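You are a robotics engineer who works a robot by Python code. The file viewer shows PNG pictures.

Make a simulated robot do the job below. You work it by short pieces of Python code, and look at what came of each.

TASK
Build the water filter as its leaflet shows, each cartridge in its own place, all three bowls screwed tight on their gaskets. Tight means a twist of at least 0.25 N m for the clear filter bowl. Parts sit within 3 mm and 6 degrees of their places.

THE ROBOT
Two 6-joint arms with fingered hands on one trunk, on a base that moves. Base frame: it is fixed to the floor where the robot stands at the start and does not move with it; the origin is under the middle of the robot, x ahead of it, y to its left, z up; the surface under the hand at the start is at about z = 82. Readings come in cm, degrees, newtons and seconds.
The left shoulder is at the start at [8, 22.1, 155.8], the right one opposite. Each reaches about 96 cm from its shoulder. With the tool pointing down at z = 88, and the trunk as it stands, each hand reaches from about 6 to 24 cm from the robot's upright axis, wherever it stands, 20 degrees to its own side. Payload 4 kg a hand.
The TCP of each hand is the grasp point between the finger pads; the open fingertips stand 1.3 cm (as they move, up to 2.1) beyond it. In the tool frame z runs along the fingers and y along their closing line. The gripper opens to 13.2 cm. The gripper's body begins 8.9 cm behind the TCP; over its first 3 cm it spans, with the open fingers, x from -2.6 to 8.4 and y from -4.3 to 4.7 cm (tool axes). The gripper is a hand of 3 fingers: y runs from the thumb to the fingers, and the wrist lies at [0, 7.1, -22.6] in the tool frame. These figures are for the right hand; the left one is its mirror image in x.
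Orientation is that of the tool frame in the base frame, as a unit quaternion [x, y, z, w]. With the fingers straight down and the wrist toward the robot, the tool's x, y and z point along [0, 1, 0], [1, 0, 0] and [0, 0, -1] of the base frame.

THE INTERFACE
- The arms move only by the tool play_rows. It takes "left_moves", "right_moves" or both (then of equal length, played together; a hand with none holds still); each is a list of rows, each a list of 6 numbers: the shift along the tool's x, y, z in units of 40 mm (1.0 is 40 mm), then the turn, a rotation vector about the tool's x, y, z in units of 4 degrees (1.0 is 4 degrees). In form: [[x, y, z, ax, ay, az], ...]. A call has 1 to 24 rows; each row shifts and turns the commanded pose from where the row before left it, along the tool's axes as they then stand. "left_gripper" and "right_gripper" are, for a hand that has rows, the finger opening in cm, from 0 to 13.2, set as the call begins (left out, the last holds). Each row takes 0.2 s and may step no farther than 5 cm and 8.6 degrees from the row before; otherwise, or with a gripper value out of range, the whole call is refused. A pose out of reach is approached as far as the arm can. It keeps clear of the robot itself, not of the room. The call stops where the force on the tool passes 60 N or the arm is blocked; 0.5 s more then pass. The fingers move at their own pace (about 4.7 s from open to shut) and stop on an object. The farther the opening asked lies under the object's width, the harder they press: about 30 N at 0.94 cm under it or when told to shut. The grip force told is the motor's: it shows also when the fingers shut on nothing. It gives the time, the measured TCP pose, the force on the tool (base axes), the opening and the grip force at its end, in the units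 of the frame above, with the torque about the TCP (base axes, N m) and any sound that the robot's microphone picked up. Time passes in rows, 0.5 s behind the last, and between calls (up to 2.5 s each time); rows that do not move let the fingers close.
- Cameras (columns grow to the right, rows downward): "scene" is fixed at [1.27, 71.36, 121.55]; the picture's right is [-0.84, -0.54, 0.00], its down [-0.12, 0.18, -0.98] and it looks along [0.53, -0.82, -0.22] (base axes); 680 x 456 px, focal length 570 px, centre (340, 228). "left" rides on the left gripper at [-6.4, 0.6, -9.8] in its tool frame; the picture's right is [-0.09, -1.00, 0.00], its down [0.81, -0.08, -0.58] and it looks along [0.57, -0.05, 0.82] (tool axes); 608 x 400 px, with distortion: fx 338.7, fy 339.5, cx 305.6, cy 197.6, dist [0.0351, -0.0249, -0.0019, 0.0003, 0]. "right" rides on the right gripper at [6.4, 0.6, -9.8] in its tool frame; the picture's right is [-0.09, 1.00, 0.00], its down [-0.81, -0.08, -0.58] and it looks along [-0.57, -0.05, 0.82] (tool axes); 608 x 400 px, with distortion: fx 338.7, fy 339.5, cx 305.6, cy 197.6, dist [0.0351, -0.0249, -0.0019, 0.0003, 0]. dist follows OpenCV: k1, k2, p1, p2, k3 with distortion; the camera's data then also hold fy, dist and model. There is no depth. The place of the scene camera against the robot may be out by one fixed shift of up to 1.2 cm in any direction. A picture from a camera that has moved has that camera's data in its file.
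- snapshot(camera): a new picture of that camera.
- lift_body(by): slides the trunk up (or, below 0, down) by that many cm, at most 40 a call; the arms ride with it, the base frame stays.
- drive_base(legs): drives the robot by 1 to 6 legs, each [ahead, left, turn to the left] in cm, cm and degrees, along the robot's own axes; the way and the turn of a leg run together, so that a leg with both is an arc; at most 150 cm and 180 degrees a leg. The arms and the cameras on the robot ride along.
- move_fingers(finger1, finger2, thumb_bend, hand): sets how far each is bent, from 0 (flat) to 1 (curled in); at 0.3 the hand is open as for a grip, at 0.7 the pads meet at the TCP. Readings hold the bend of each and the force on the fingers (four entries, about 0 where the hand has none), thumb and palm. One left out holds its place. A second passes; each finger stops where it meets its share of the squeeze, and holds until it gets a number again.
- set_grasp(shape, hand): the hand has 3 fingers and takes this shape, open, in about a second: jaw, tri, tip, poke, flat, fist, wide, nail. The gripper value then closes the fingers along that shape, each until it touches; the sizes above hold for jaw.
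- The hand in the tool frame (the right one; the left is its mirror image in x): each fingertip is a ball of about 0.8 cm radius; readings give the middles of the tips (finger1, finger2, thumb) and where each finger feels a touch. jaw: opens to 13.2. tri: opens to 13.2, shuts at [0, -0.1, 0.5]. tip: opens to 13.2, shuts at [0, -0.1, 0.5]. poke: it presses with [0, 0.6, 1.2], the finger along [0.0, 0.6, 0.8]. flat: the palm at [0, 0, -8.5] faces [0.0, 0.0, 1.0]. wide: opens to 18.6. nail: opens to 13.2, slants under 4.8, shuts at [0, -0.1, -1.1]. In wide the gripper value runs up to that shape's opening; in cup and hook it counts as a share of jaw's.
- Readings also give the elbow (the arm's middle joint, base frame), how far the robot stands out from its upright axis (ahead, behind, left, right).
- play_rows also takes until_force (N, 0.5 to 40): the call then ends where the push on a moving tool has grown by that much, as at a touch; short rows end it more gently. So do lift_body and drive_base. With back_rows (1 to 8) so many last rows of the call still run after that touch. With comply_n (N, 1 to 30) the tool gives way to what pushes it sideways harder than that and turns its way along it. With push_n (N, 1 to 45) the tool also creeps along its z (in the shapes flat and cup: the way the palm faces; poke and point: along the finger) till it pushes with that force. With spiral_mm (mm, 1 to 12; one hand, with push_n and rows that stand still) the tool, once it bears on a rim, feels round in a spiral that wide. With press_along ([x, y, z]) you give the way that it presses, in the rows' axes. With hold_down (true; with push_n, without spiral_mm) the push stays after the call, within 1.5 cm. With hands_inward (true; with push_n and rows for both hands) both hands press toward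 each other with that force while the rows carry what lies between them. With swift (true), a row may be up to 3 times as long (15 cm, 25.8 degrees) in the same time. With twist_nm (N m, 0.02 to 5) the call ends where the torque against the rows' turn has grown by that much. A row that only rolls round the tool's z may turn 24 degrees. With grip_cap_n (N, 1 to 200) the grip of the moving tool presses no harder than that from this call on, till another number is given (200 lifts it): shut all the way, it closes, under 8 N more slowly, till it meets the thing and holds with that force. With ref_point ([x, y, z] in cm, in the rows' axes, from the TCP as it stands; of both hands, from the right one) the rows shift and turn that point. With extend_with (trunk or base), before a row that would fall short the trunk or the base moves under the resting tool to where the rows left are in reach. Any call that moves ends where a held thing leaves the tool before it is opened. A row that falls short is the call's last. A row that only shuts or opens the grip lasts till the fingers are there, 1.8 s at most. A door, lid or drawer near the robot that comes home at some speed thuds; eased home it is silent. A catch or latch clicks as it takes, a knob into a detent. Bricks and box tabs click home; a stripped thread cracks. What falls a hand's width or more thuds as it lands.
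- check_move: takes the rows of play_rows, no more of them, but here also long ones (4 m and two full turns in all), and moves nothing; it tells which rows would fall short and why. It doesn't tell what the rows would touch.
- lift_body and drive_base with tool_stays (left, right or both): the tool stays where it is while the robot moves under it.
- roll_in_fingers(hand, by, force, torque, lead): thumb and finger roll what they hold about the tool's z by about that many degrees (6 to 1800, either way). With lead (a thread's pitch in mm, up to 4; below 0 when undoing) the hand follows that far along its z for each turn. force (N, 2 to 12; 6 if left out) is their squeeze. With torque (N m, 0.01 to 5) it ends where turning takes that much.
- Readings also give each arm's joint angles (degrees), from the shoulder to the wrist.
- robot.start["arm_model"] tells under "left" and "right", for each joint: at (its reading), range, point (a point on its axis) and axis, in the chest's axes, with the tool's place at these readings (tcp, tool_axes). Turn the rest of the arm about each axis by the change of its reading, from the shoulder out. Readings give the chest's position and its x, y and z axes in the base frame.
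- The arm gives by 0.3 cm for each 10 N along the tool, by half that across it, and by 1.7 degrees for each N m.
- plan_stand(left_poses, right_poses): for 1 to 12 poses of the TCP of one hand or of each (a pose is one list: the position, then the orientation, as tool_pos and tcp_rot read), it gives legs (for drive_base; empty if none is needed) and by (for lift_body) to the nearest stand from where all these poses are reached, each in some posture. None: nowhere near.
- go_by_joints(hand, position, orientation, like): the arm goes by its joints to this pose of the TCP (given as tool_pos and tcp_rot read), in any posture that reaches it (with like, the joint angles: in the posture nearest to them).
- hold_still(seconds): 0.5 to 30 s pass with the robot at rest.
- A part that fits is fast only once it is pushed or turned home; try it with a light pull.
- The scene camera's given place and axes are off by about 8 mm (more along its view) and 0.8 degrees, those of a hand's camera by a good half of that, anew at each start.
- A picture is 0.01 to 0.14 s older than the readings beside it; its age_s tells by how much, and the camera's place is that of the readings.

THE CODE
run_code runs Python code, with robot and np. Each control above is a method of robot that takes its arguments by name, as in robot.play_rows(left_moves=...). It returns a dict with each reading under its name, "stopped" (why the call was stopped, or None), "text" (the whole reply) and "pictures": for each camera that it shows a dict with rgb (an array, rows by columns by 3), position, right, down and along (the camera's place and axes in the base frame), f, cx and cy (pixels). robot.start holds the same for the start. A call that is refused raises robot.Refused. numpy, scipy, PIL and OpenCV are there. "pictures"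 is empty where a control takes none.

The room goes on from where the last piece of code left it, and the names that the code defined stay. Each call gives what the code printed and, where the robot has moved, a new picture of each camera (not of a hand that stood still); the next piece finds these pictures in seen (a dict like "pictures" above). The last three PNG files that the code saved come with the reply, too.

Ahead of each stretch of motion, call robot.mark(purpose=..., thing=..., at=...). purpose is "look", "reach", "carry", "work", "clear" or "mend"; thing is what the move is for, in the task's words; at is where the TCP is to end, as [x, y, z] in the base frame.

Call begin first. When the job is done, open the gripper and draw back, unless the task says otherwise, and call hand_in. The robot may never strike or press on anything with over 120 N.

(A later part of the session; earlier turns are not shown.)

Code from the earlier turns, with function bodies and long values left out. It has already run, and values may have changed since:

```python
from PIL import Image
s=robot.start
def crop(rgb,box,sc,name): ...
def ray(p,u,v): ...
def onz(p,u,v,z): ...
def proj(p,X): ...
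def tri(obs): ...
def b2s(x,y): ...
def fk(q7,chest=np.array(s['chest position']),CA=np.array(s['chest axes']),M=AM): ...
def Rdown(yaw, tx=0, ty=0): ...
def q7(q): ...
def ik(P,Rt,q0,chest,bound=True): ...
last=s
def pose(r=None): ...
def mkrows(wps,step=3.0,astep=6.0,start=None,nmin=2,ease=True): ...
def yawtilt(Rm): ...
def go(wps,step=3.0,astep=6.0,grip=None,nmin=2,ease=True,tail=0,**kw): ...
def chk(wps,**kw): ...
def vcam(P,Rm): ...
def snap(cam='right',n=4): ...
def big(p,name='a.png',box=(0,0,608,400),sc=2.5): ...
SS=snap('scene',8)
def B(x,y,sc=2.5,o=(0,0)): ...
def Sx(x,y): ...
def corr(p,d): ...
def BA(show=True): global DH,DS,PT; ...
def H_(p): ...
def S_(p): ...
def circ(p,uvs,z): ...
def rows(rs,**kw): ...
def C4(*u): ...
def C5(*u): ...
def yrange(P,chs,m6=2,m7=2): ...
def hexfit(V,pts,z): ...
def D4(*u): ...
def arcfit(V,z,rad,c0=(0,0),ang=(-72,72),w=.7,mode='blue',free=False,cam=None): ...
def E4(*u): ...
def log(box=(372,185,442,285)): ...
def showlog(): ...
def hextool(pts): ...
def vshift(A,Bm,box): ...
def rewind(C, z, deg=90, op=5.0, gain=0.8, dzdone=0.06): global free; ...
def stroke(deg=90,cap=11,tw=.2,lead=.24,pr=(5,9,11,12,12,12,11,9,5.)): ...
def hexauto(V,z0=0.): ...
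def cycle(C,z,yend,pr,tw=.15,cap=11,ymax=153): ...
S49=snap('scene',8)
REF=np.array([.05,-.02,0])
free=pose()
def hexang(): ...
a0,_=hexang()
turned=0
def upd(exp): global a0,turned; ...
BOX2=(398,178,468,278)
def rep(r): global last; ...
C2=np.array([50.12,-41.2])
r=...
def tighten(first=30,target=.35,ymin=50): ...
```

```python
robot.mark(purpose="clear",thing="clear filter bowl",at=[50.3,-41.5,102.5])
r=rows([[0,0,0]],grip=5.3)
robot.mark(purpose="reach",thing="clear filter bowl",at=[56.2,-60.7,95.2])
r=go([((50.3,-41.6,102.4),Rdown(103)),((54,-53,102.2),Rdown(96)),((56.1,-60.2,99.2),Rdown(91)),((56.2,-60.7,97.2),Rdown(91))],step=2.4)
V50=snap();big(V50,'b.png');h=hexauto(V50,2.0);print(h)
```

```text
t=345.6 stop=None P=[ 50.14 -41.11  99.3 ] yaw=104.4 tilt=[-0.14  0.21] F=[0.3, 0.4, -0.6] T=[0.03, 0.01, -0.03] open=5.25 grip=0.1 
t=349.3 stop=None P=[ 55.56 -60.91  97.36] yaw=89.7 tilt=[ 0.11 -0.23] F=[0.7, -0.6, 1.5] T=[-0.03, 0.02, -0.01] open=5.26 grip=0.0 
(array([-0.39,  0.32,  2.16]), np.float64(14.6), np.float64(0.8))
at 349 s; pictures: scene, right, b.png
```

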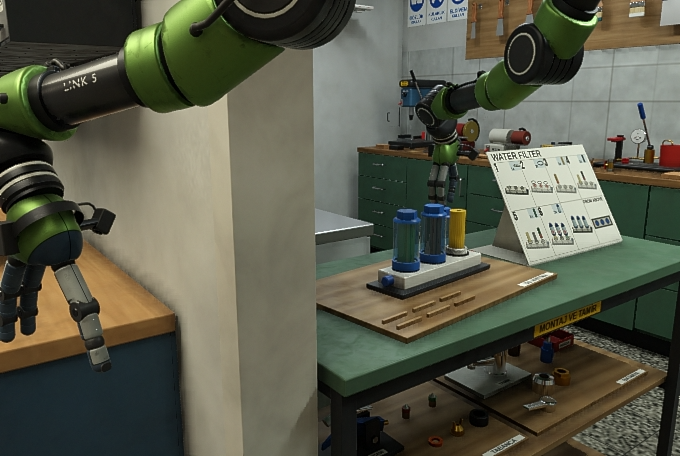

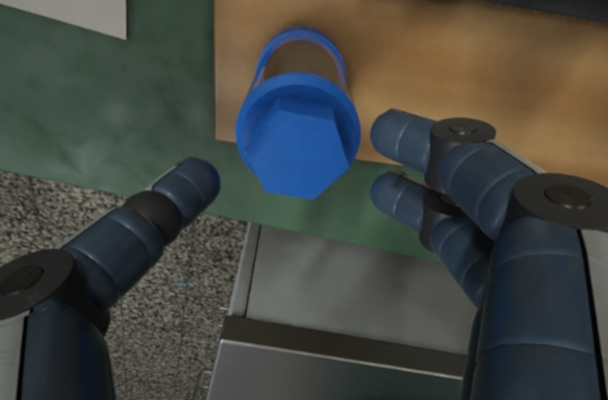

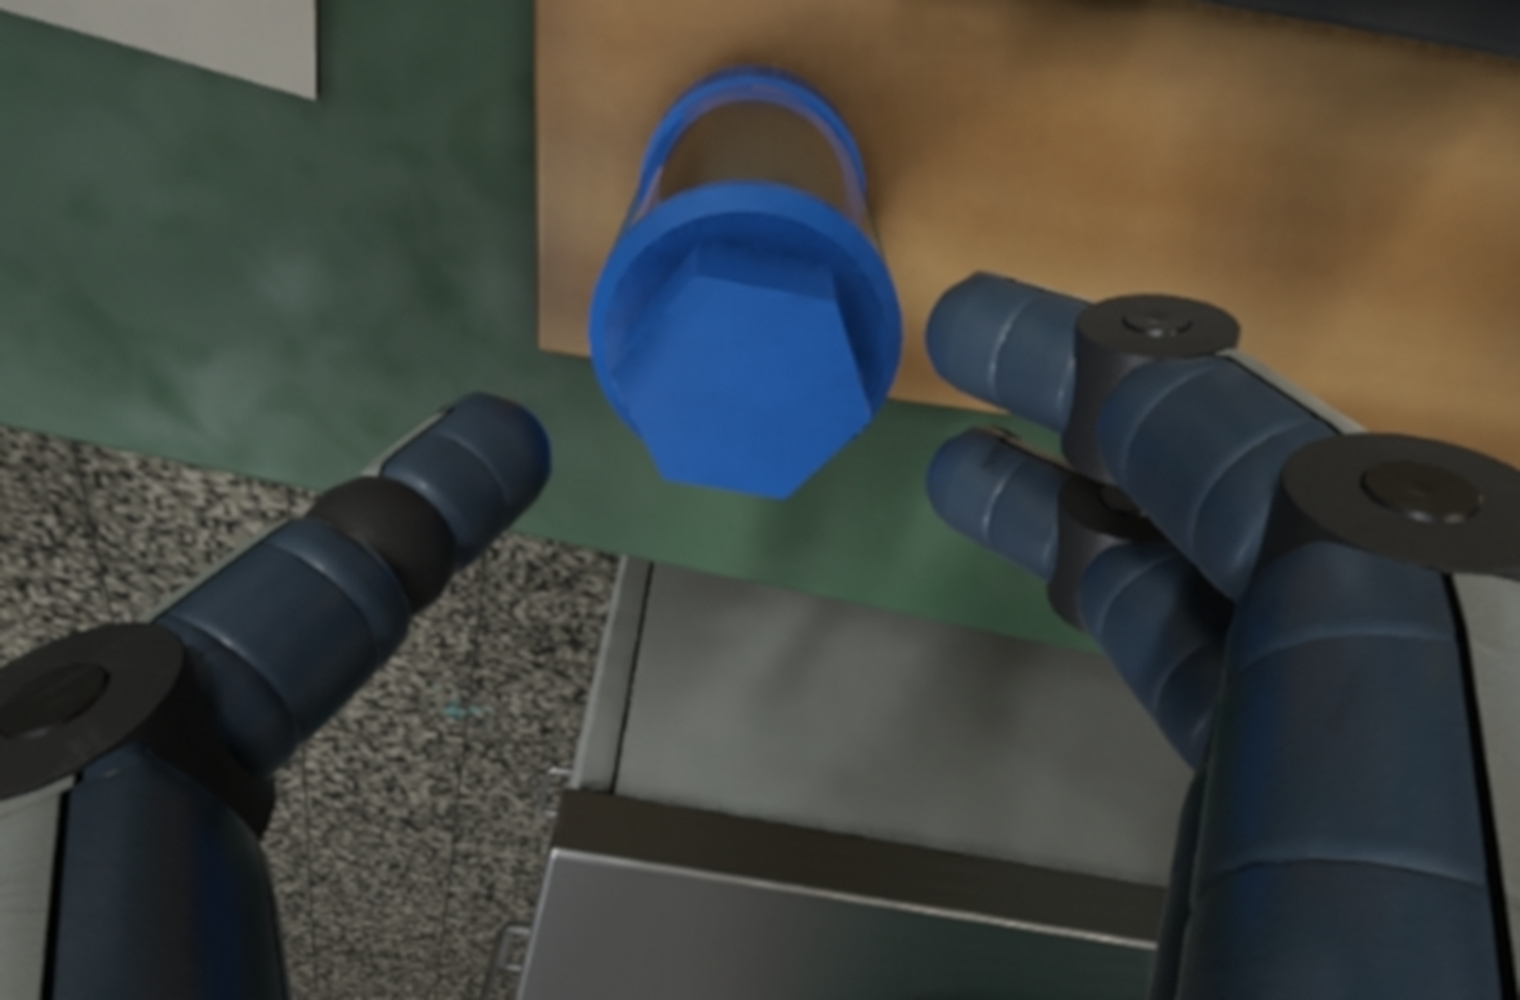

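```python
P,Rm=pose();Hc=P+Rm@h[0];Rg=Rdown(yawtilt(Rm)[0]+h[1]);T=Hc-Rg@[.06,.3,.1];print(T,last['right_joint angles'])
r=go([(T+[0,0,1],Rdown(yawtilt(Rm)[0]+h[1]*.85)),(T,Rg)],step=.6,astep=4)
h=hexauto(snap(n=2));print(h,last['right_joint angles'],last['chest position'])
```

```text
[ 56.09 -60.87  95.3 ] [33.9, 33.1, 0.0, 48.0, -37.5, -61.7, -110.9]
t=350.8 stop=None P=[ 56.22 -60.84  95.36] yaw=104.1 tilt=[-0.27  0.31] F=[-0.1, 0.0, 0.6] T=[0.0, 0.01, 0.01] open=5.26 grip=0.2 
(array([0.16, 0.25, 0.21]), np.float64(-0.8), np.float64(0.73)) [34.6, 32.9, 0.0, 45.0, -33.2, -50.8, -123.6] [0.45, -0.13, 158.56]
at 351 s; pictures: scene, right
```

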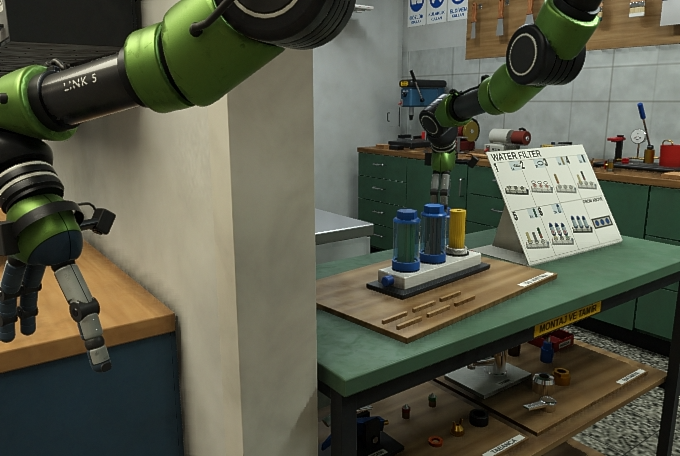

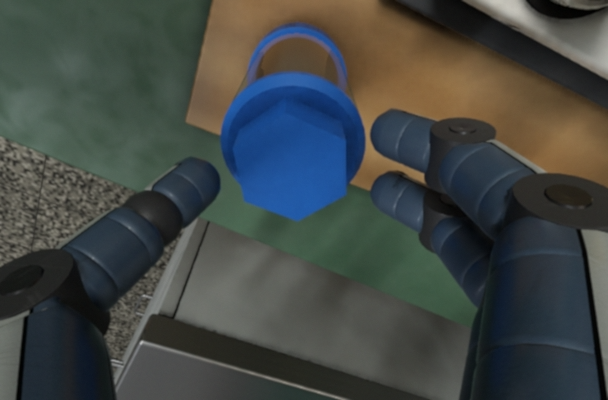

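```python
r=rows([[.08,-.04,.1]]+[[0,0,0]]*4,grip=2.3,grip_cap_n=14)
zb=pose()[0][2]-83.2;print(hexauto(snap(n=2)),zb)
assert 3.1<r['right_opening']<3.7
robot.mark(purpose="carry",thing="clear filter bowl",at=[47.95,-49.66,100.1])
r=go([((56,-60.5,102),Rdown(105)),((54,-57.8,110.2),Rdown(112)),((50.3,-52.8,111.3),Rdown(123)),((47.9,-49.66,98.6+zb),Rdown(129))],step=2.4)
V51=snap();big(V51,'b.png',box=(150,0,450,260),sc=4);S7=snap('scene');crop(S7['rgb'],(415,126,505,266),7,'c.png')
P,Rm=pose();print(hexauto(V51),'foot',arcfit(V51,zb,2.85),'gasket',arcfit(V51,P[2]-87.3,2.95,w=.5,mode='dark',ang=(-60,60)))
```

```text
t=352.0 stop=None P=[ 56.24 -60.87  95.17] yaw=104.1 tilt=[-0.26  0.2 ] F=[-0.5, -0.2, -1.2] T=[-0.01, 0.0, 0.01] open=3.36 grip=9.9 
(array([0.12, 0.36, 0.14]), np.float64(1.1), np.float64(0.68)) 11.969999999999999
t=355.4 stop=None P=[ 47.6  -49.66 110.65] yaw=129.2 tilt=[ 0.08 -0.22] F=[0.1, -0.5, -1.5] T=[0.02, 0.02, 0.01] open=3.29 grip=14.1 
(array([0.17, 0.36, 0.1 ]), np.float64(1.8), np.float64(0.78)) foot (array([-0.06,  0.1 ]), 2.85, np.float64(0.022)) gasket (array([-0.21,  0.34]), 2.95, np.float64(0.018))
at 355 s; pictures: scene, right, b.png, c.png
```

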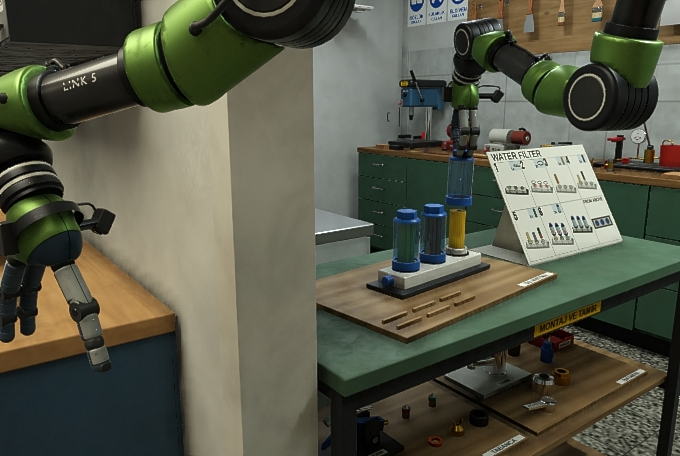

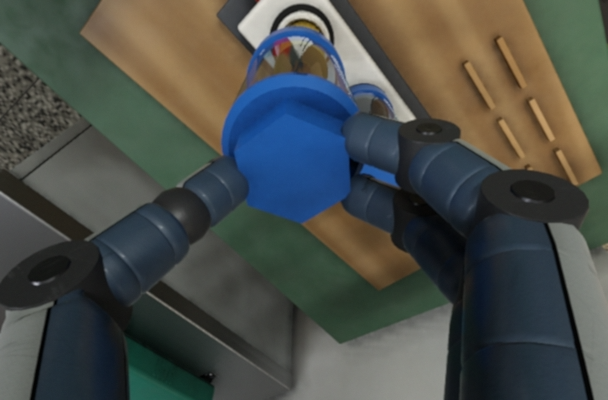

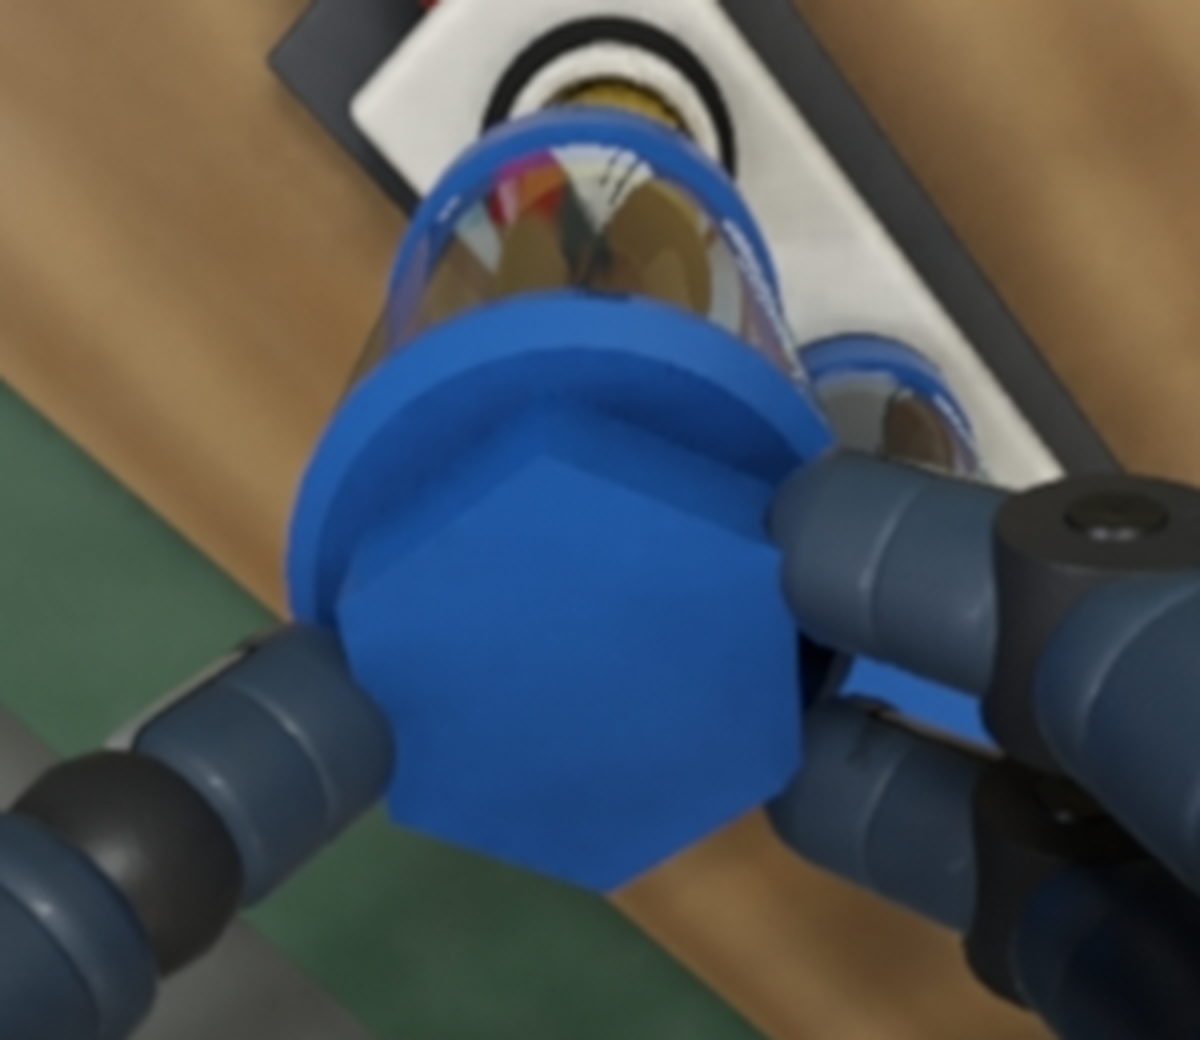

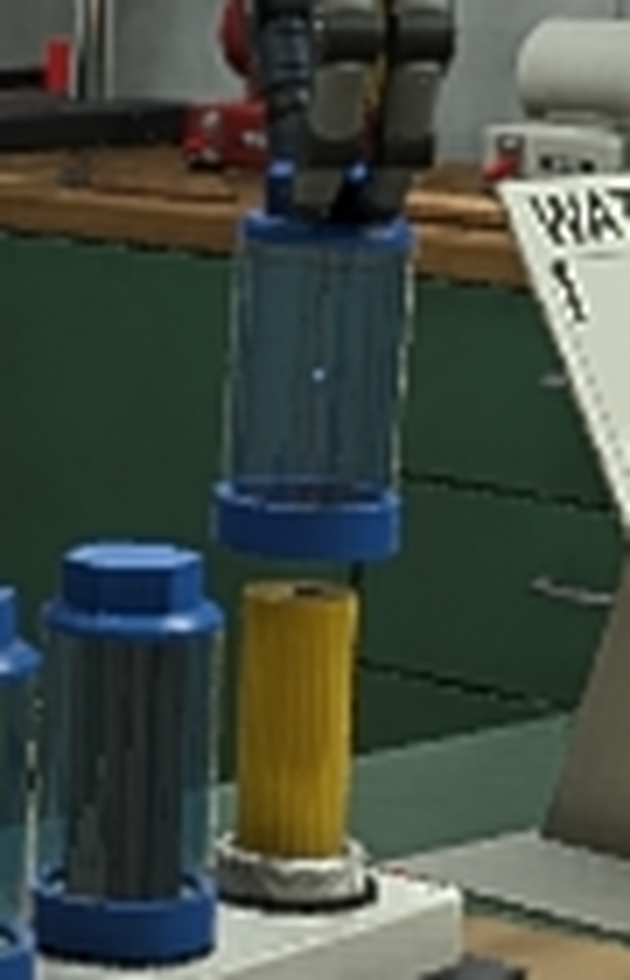

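```python
r=rows([[-.38,-.03,.5,-.9,.8,0],[0,0,.7]]+[[0,0,1]]*7+[[0,0,.7],[0,0,.5]],until_force=4)
V52=snap();big(V52,'b.png',box=(200,0,400,130),sc=6);S7=snap('scene');crop(S7['rgb'],(423,171,493,271),10,'c.png')
P,Rm=pose();print('foot',arcfit(V52,zb,2.85),P[2]-zb,'gasket',arcfit(V52,P[2]-87.35,2.95,w=.4,mode='dark',ang=(-45,45)))
```

```text
t=360.2 stop=None P=[ 47.88 -49.46 101.13] yaw=129.2 tilt=[-0.55  0.53] F=[0.1, 0.2, -0.5] T=[-0.05, -0.04, -0.01] open=3.21 grip=14.6 
foot (array([0.16, 0.26]), 2.85, np.float64(0.02)) 89.16 gasket (array([-0.1 ,  0.08]), 2.95, np.float64(0.012))
at 360 s; pictures: scene, right, b.png, c.png
```

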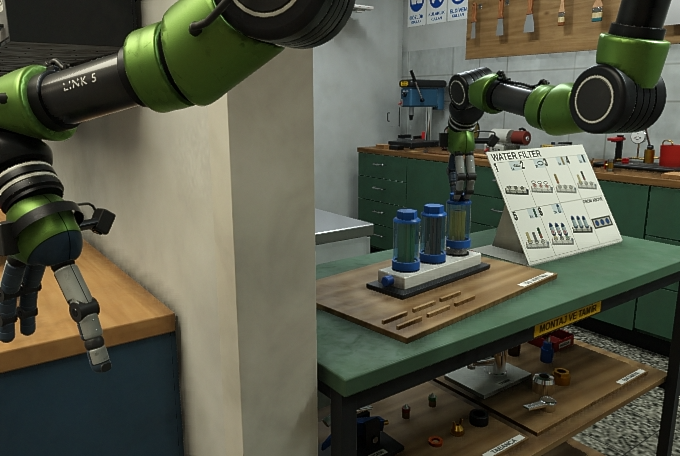

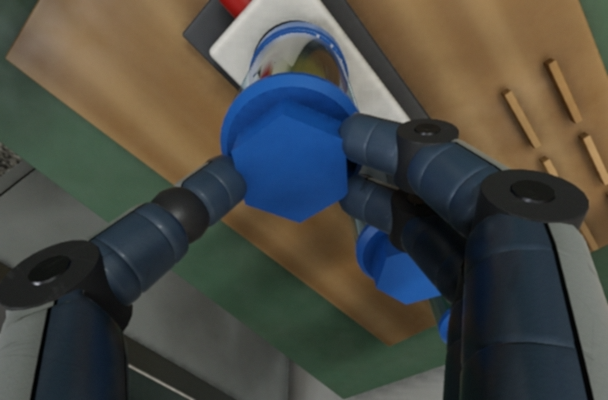

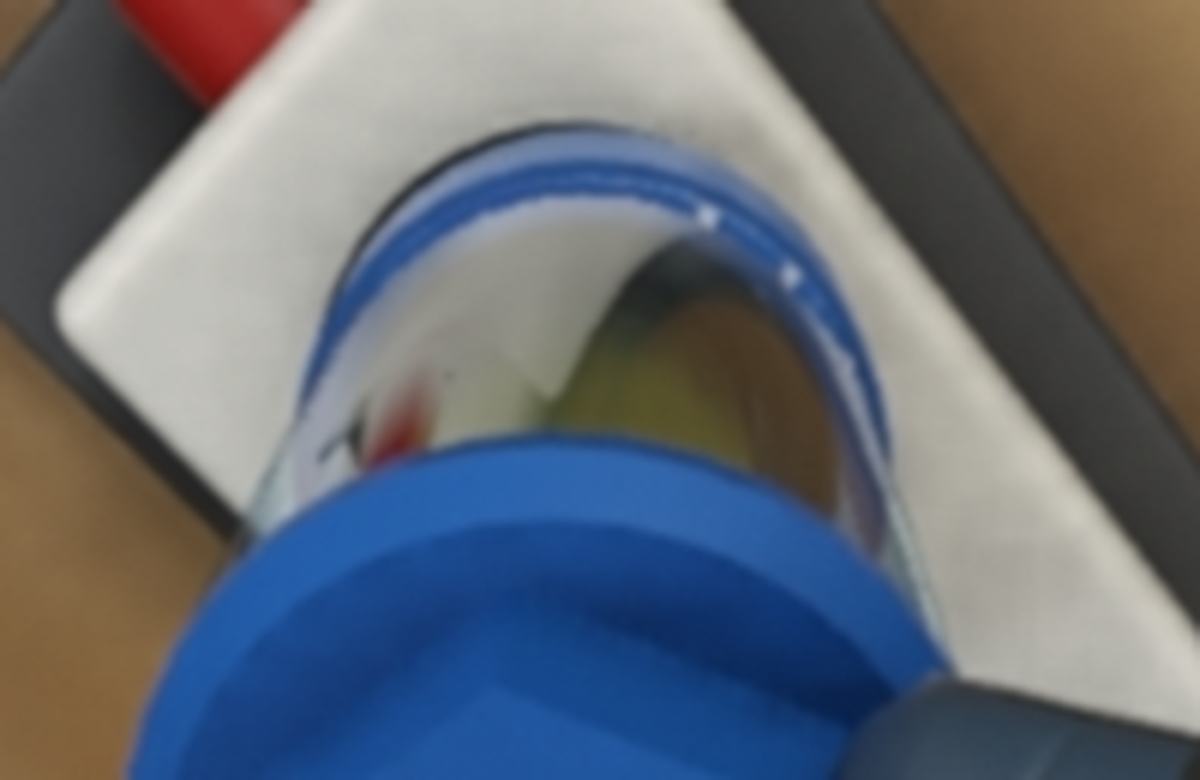

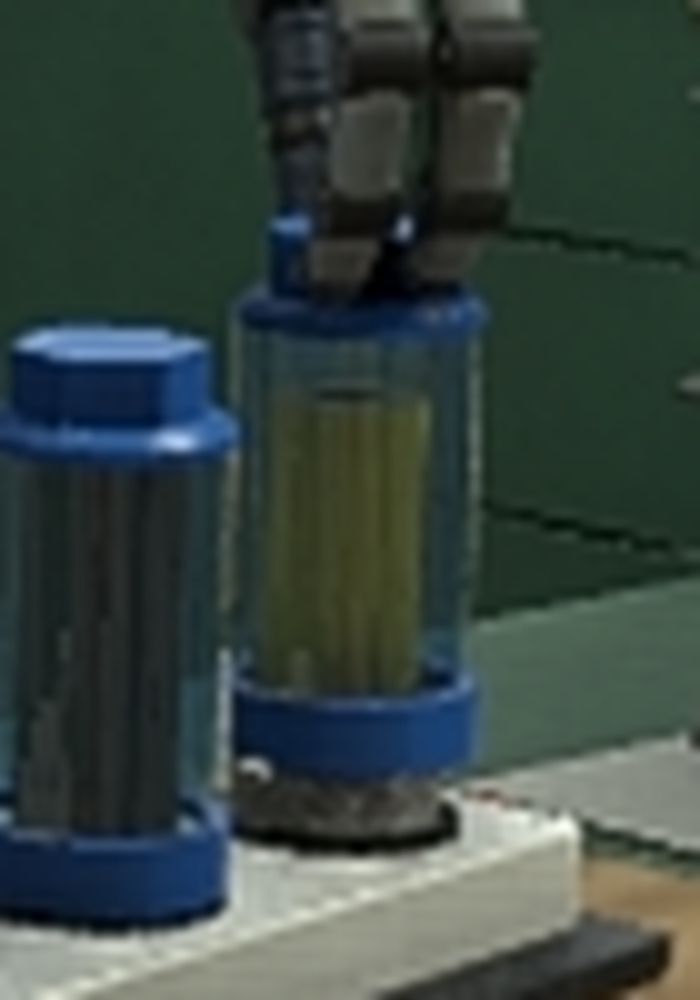

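```python
print(hexauto(V52))
r=rows([[-.085,-.04,.08,.28,-.28,0]]*2+[[0,0,.16]]*7,until_force=3)
V53=snap();big(V53,'b.png',box=(200,0,400,130),sc=4);S53=snap('scene',8);crop(S53['rgb'],(423,171,493,271),10,'c.png');print(hexauto(V53),pose()[0][2]-zb)
```

```text
(array([0.09, 0.25, 0.25]), np.float64(1.7), np.float64(0.78))
t=362.4 stop=stopped in row 9 (right hand): the force on the tool changed by as much as was asked; the commanded pose now lies on the row's line, as far along as the tool got P=[ 47.99 -49.47 100.2 ] yaw=129.0 tilt=[-0.18  0.18] F=[-3.4, 0.9, 0.1] T=[-0.02, -0.03, -0.03] open=3.21 grip=14.4 
(array([0.12, 0.31, 0.25]), np.float64(2.4), np.float64(0.8)) 88.23
at 362 s; pictures: scene, right, b.png, c.png
```

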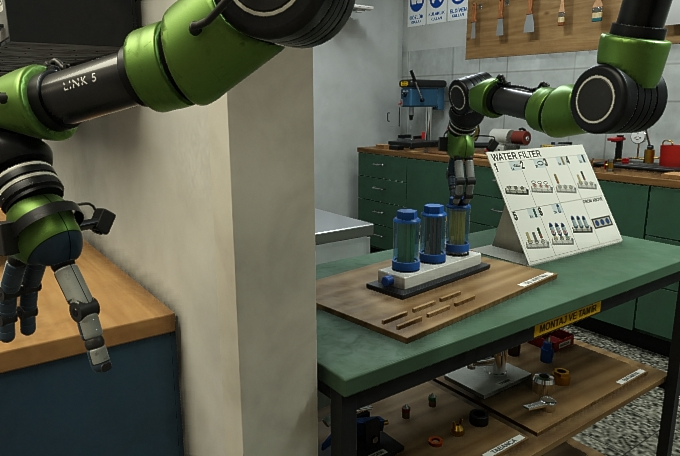

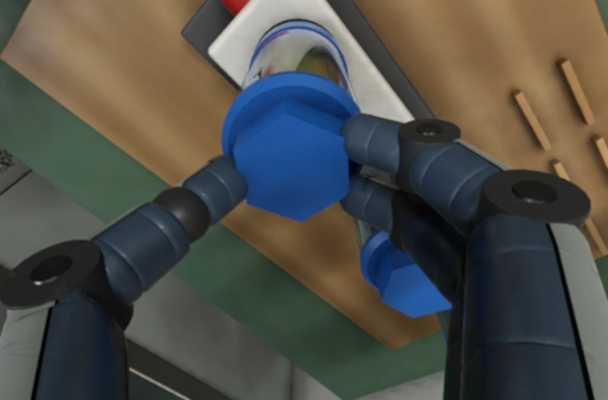

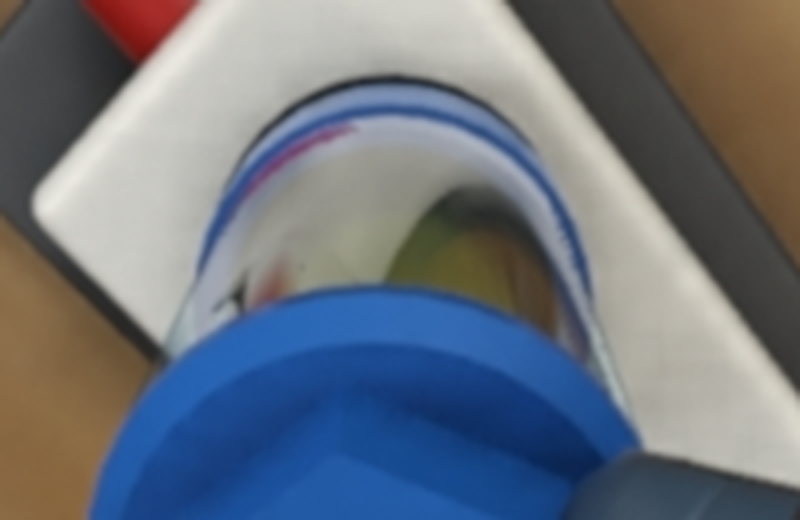

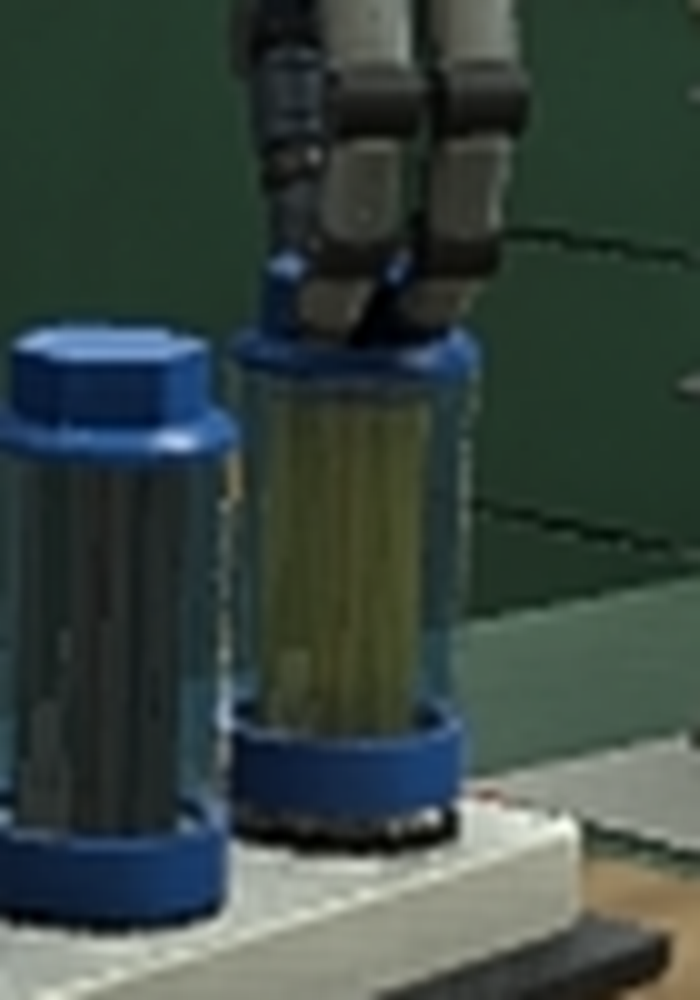

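```python
robot.mark(purpose="work",thing="clear filter bowl",at=[47.95,-49.65,99.4])
C3=np.array([47.95,-49.65]);REF=np.array([.04,-.02,0])
r=rows([[.05,.03,.06,.09,-.09,0]]*2+[[0,0,0]],push_n=2.5,grip_cap_n=11);free=pose()
a0,_=hexang();turned=0
r=rows([[0,0,0,0,0,a] for a in(5,10,12,13,13,13,12,10,6)],push_n=2.5,twist_nm=.2,ref_point=list(REF));upd(94)
BOX3=(423,171,493,271)
for k in range(3):
    if r['stopped']: break
    z=100.12-turned/360*.2
    r=cycle(C3,z,35,(5,9,11,12,12,12,11,9,5.),tw=.2,ymax=131);upd(90);log(BOX3)
    print('px',vshift(S53,snap('scene'),(448,239,469,250)))
showlog()
```

```text
t=363.2 stop=None P=[ 47.98 -49.46 100.17] yaw=129.2 tilt=[0. 0.] F=[-1.4, -0.3, 3.2] T=[-0.03, 0.0, -0.01] open=3.25 grip=11.0 
t=365.6 stop=None P=[ 47.99 -49.85 100.01] yaw=34.7 tilt=[ 0.15 -0.46] F=[0.5, -3.7, 0.9] T=[0.0, 0.02, 0.09] open=3.31 grip=11.2 
   turned 94 (array([0.08, 0.2 , 0.21]), np.float64(2.8), np.float64(0.91))
t=369.8 stop=None P=[ 47.84 -49.52 100.03] yaw=127.9 tilt=[ 0.04 -0.11] F=[0.3, -1.3, 0.4] T=[0.03, 0.01, 0.01] open=4.99 grip=0.0 
t=370.9 stop=None P=[ 48.03 -49.69 100.08] yaw=128.1 tilt=[0. 0.] F=[1.3, -1.5, 0.3] T=[-0.01, -0.02, 0.07] open=3.5 grip=11.1 
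t=373.2 stop=None P=[ 47.77 -49.86  99.87] yaw=35.1 tilt=[ 0.31 -0.16] F=[-4.7, -3.6, 0.3] T=[-0.01, 0.03, 0.08] open=3.38 grip=10.6 
   turned 189 (array([0.1 , 0.39, 0.01]), np.float64(27.2), np.float64(0.95))
px 0.4
t=377.2 stop=None P=[ 47.96 -49.68 100.08] yaw=122.9 tilt=[ 0.14 -0.08] F=[0.3, -0.5, -0.4] T=[0.01, 0.01, -0.01] open=5.02 grip=0.1 
t=378.4 stop=None P=[ 47.83 -49.63 100.06] yaw=122.6 tilt=[-0.08 -0.14] F=[-0.2, 1.9, -0.4] T=[0.03, 0.03, -0.05] open=3.42 grip=11.0 
t=380.7 stop=None P=[ 47.83 -49.96  99.93] yaw=34.7 tilt=[ 0.41 -0.21] F=[-3.3, -1.0, 1.8] T=[0.03, 0.02, 0.06] open=3.33 grip=11.4 
   turned 275 (array([0.03, 0.25, 0.19]), np.float64(1.9), np.float64(0.91))
px 0.6
t=383.8 stop=None P=[ 47.96 -49.76  99.84] yaw=126.4 tilt=[0.   0.36] F=[0.8, 1.0, -0.5] T=[-0.04, 0.0, 0.0] open=5.07 grip=0.0 
t=385.0 stop=None P=[ 47.94 -49.66  99.98] yaw=126.4 tilt=[0.   0.36] F=[2.1, -0.1, 0.4] T=[0.01, 0.03, 0.04] open=3.44 grip=11.0 
t=387.2 stop=None P=[ 47.66 -49.8   99.78] yaw=35.0 tilt=[ 0.46 -0.11] F=[-4.2, -2.8, 1.5] T=[-0.03, 0.0, 0.06] open=3.42 grip=11.2 
   turned 366 (array([0.02, 0.37, 0.04]), np.float64(-29.4), np.float64(0.96))
px 0.85
at 387 s; pictures: scene, right, c.png
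```

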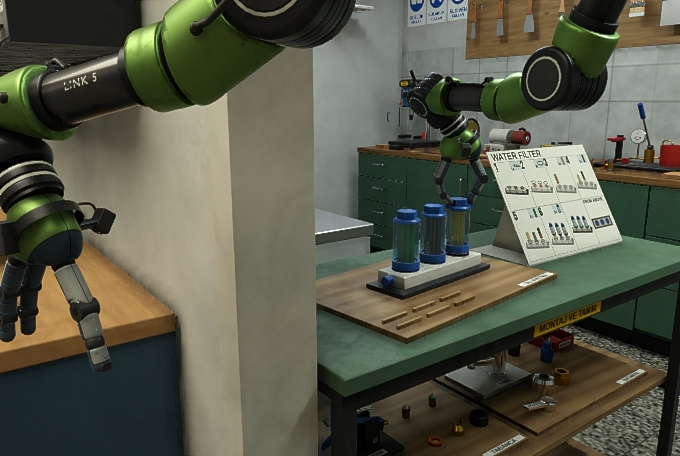

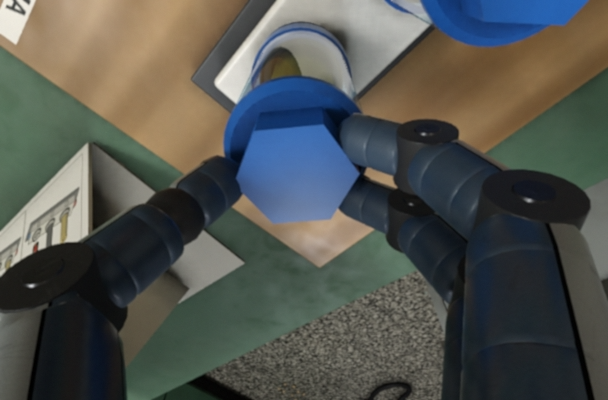

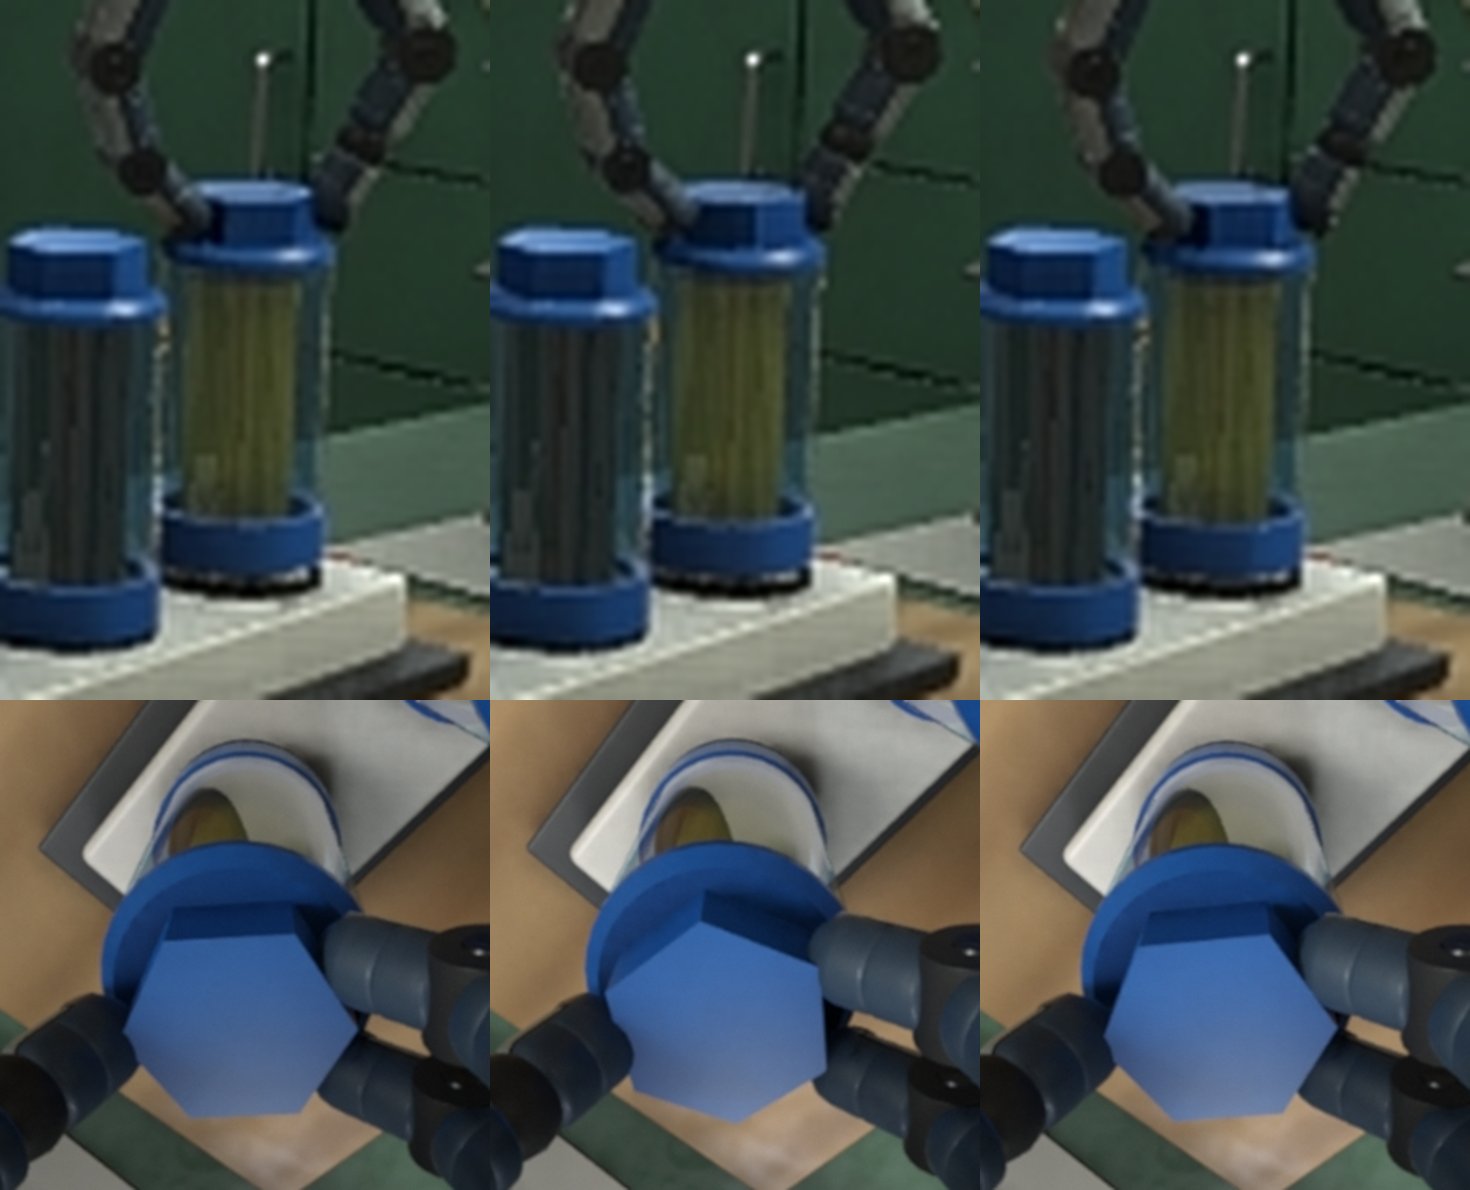

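```python
C3=np.array([47.93,-49.7]);REF=np.array([.07,0,0]);ok=True
for k in range(8):
    z=100.12-turned/360*.2
    if turned>960: r=cycle(C3,z,max(35,126-(1078-turned)),(5,8,9,9,9,9,8,8,7,5),tw=.15,ymax=131)
    else: r=cycle(C3,z,35,(5,9,11,12,12,12,11,9,5.),tw=.2,ymax=131)
    h=upd(yawtilt(free[1])[0]-yawtilt(pose()[1])[0])
    print('px',vshift(S53,snap('scene'),(448,239,469,250)))
    if r['stopped'] or r['right_torque'][2]>.14: ok=False;break
    if turned>1060: break
if ok and turned>1060:
    y0=yawtilt(pose()[1])[0];tg=y0+h[1]+60*np.floor((136-y0-h[1])/60)
    rewind(C3,99.5,deg=min(tg,131)-y0,gain=.5,dzdone=.05)
    tighten(first=1110-turned,ymin=38)
log(BOX3);showlog()
```

```text
t=390.4 stop=None P=[ 47.98 -49.57  99.87] yaw=125.6 tilt=[ 0.29 -0.15] F=[-0.1, 0.6, 0.1] T=[0.0, 0.01, 0.01] open=5.11 grip=0.0 
t=391.6 stop=None P=[ 47.94 -49.55  99.87] yaw=125.5 tilt=[ 0.21 -0.29] F=[-0.4, 2.3, 1.0] T=[0.0, 0.0, -0.02] open=3.29 grip=11.0 
t=393.8 stop=None P=[ 47.83 -49.78  99.81] yaw=35.1 tilt=[0.15 0.05] F=[-0.5, -4.2, -0.6] T=[-0.02, 0.02, 0.05] open=3.18 grip=11.2 
   turned 454 (array([0.11, 0.32, 0.1 ]), np.float64(2.3), np.float64(0.93))
px 1.1
t=396.1 stop=None P=[ 48.   -49.59  99.95] yaw=127.3 tilt=[-0.22 -0.07] F=[0.0, -0.4, -0.6] T=[0.01, 0.02, 0.0] open=4.91 grip=0.1 
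t=397.1 stop=None P=[ 47.88 -49.64  99.85] yaw=127.3 tilt=[-0.22 -0.07] F=[1.6, -0.8, 0.1] T=[0.0, -0.01, 0.02] open=3.44 grip=11.3 
t=399.4 stop=None P=[ 47.8  -49.81  99.73] yaw=34.7 tilt=[ 0.3  -0.16] F=[-1.8, -2.3, 0.0] T=[0.01, -0.03, 0.02] open=3.38 grip=11.1 
   turned 549 (array([0.12, 0.44, 0.03]), np.float64(27.4), np.float64(0.95))
px 1.25
t=402.6 stop=None P=[ 48.01 -49.74  99.56] yaw=122.5 tilt=[ 0.36 -0.01] F=[-0.8, -0.4, -1.1] T=[0.0, 0.0, -0.03] open=5.04 grip=0.1 
t=403.8 stop=None P=[ 47.88 -49.75  99.75] yaw=122.3 tilt=[0.08 0.14] F=[-1.1, 2.1, -0.7] T=[0.11, 0.04, 0.02] open=3.48 grip=11.1 
t=406.0 stop=None P=[ 47.71 -49.71  99.71] yaw=34.8 tilt=[ 0.25 -0.26] F=[-0.8, 2.7, -0.6] T=[0.13, -0.05, 0.06] open=3.42 grip=11.0 
   turned 634 (array([-0.01,  0.38,  0.04]), np.float64(1.9), np.float64(0.94))
px 1.5
t=408.3 stop=None P=[ 47.95 -49.69  99.84] yaw=126.8 tilt=[-0.33 -0.11] F=[-0.4, -0.2, -1.0] T=[-0.02, 0.02, 0.02] open=4.99 grip=0.1 
t=409.5 stop=None P=[ 47.8  -49.87  99.63] yaw=126.7 tilt=[-0.33 -0.11] F=[1.9, -2.4, -0.1] T=[-0.01, -0.01, 0.07] open=3.5 grip=11.0 
t=411.8 stop=None P=[ 47.57 -49.81  99.74] yaw=34.6 tilt=[ 0.26 -0.01] F=[-4.2, -1.5, -0.4] T=[0.03, 0.02, 0.03] open=3.47 grip=11.4 
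   turned 727 (array([-0.02,  0.46,  0.07]), np.float64(29.9), np.float64(0.96))
px 1.7
t=414.5 stop=None P=[ 47.94 -49.65  99.82] yaw=124.7 tilt=[0.08 0.14] F=[-0.1, -0.7, -0.2] T=[0.01, 0.01, 0.0] open=5.04 grip=0.1 
t=415.7 stop=None P=[ 47.9  -49.62  99.79] yaw=124.6 tilt=[0.22 0.07] F=[-0.1, -0.4, -0.1] T=[0.0, 0.0, -0.02] open=3.43 grip=11.3 
t=418.0 stop=None P=[ 47.78 -49.75  99.73] yaw=35.2 tilt=[ 0.51 -0.26] F=[-2.2, 2.3, 1.5] T=[0.03, 0.03, 0.03] open=3.4 grip=10.8 
   turned 816 (array([-0.01,  0.33,  0.19]), np.float64(0.3), np.float64(0.91))
px 1.9
t=421.1 stop=None P=[ 47.93 -49.74  99.65] yaw=126.0 tilt=[-0.04 -0.25] F=[0.1, -0.6, 0.3] T=[-0.01, 0.0, -0.01] open=5.0 grip=0.0 
t=422.1 stop=None P=[ 47.95 -49.79  99.61] yaw=125.9 tilt=[-0.07 -0.14] F=[1.1, -0.9, -0.4] T=[0.04, 0.03, 0.03] open=3.44 grip=11.1 
t=424.4 stop=None P=[ 47.72 -49.8   99.5 ] yaw=34.8 tilt=[ 0.26 -0.  ] F=[-4.0, -0.9, -0.5] T=[-0.01, -0.02, 0.07] open=3.37 grip=11.0 
   turned 906 (array([-0.01,  0.48,  0.02]), np.float64(-30.0), np.float64(0.96))
px 2.0
t=427.9 stop=None P=[ 47.86 -49.59  99.5 ] yaw=124.8 tilt=[0. 0.] F=[0.2, 0.0, -0.2] T=[0.0, 0.02, 0.01] open=5.1 grip=0.1 
t=429.1 stop=None P=[ 47.85 -49.61  99.48] yaw=124.8 tilt=[-0.4   0.12] F=[-0.5, 1.4, 0.1] T=[0.14, 0.06, 0.02] open=3.38 grip=10.9 
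t=431.3 stop=None P=[ 47.83 -49.63  99.47] yaw=35.0 tilt=[-0.05 -0.1 ] F=[-2.0, 3.9, -0.1] T=[0.14, -0.12, 0.05] open=3.33 grip=11.3 
   turned 995 (array([-0.05,  0.34, -0.05]), np.float64(1.4), np.float64(0.95))
px 2.2
t=434.5 stop=None P=[ 47.78 -49.73  99.45] yaw=126.5 tilt=[0.22 0.07] F=[0.5, -0.1, -0.1] T=[0.01, 0.01, -0.01] open=4.97 grip=0.1 
t=435.7 stop=None P=[ 47.86 -49.77  99.5 ] yaw=126.5 tilt=[0.04 0.25] F=[0.0, 0.0, 0.8] T=[0.11, 0.07, 0.04] open=3.5 grip=8.7 
t=438.2 stop=None P=[ 47.63 -49.65  99.46] yaw=42.8 tilt=[0.3  0.12] F=[-3.6, 0.6, 1.4] T=[0.02, -0.04, 0.07] open=3.32 grip=11.3 
   turned 1079 (array([-0.08,  0.47,  0.01]), np.float64(28.9), np.float64(0.95))
px 2.4
t=441.8 stop=None P=[ 48.02 -49.7   99.51] yaw=131.1 tilt=[-0.12  0.32] F=[0.3, -0.6, -0.4] T=[0.03, -0.02, -0.02] open=4.99 grip=0.1 
t=443.3 stop=None P=[ 48.06 -49.64  99.27] yaw=131.0 tilt=[-0.29  0.13] F=[-0.9, 0.8, -0.1] T=[0.09, 0.03, -0.06] open=3.4 grip=20.8 
t=446.9 stop=None P=[ 47.96 -49.82  99.51] yaw=100.9 tilt=[-0.25  0.21] F=[2.3, 1.7, -3.1] T=[0.12, 0.03, 0.23] open=3.26 grip=20.3 
   turned 1102 (array([0.01, 0.45, 0.15]), np.float64(7.9), np.float64(0.71))
t=447.9 stop=None P=[ 48.03 -49.74  99.48] yaw=93.9 tilt=[-0.23 -0.12] F=[2.9, 1.8, -0.2] T=[0.14, 0.0, 0.38] open=3.23 grip=19.9 
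   turned 1105 (array([0.08, 0.44, 0.15]), np.float64(12.3), np.float64(0.77))
at 448 s; pictures: scene, right, c.png
```

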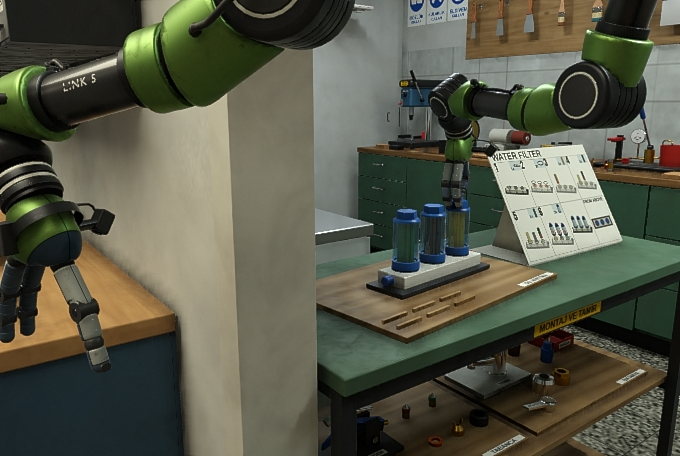

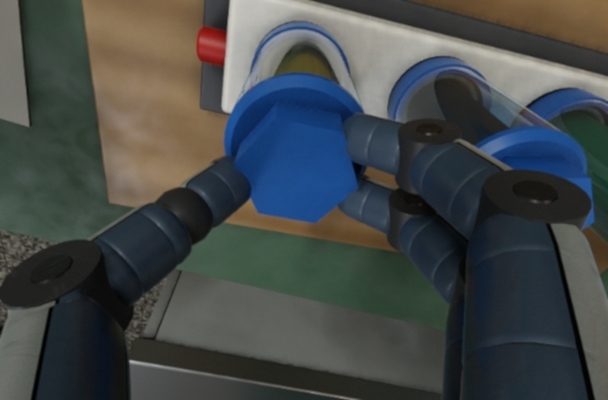

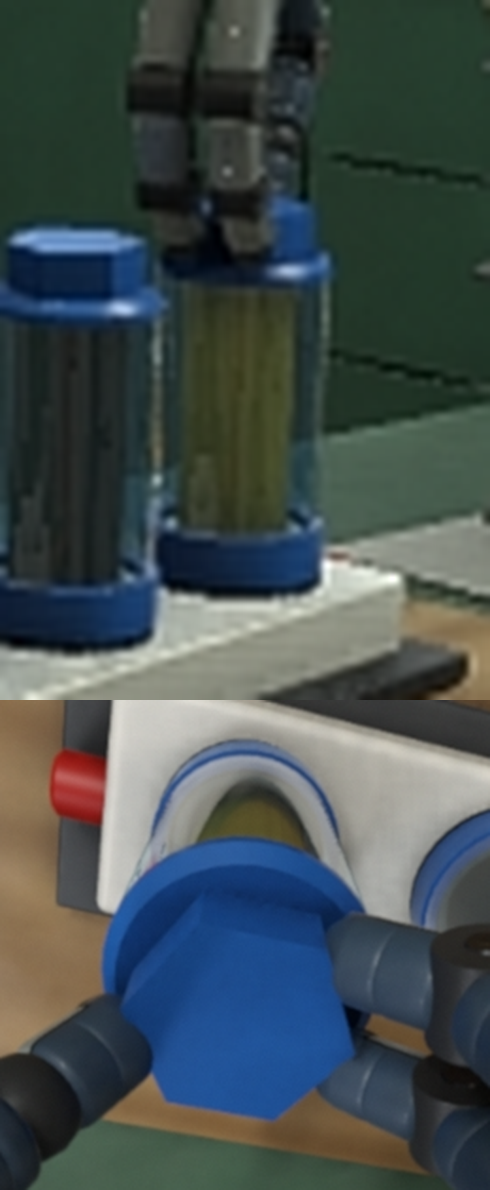

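```python
robot.mark(purpose="clear",thing="clear filter bowl",at=[33,-41,106])
r=rows([[0,0,0]],grip=5.3)
r=go([((47.5,-49.5,103.5),Rdown(93))],step=2)
r=go([((42,-46.5,106),Rdown(90)),((33,-41,106),Rdown(85))],step=2,grip=13.2)
VF=snap();big(VF,'b.png');SF=snap('scene',8);crop(SF['rgb'],(355,185,505,305),8,'c.png')
D=np.abs(SF['rgb'].astype(int)-SS['rgb'].astype(int)).max(2);Image.fromarray(np.clip(D*3,0,255).astype('uint8')).resize((1020,684)).save('a.png')
```

```text
t=449.7 stop=None P=[ 47.91 -49.77  99.52] yaw=93.3 tilt=[-0.11 -0.  ] F=[-0.3, 0.2, 0.7] T=[0.0, 0.01, 0.01] open=5.35 grip=0.0 
t=450.8 stop=None P=[ 47.51 -49.5  103.3 ] yaw=92.7 tilt=[-0.11 -0.12] F=[0.1, 0.4, -0.8] T=[-0.03, -0.04, 0.01] open=5.35 grip=0.1 
t=453.4 stop=None P=[ 33.08 -40.84 106.23] yaw=85.1 tilt=[0.23 0.1 ] F=[-0.4, 0.0, 0.5] T=[0.0, 0.0, 0.01] open=13.19 grip=0.1
at 453 s; pictures: scene, right, b.png, c.png, a.png
```

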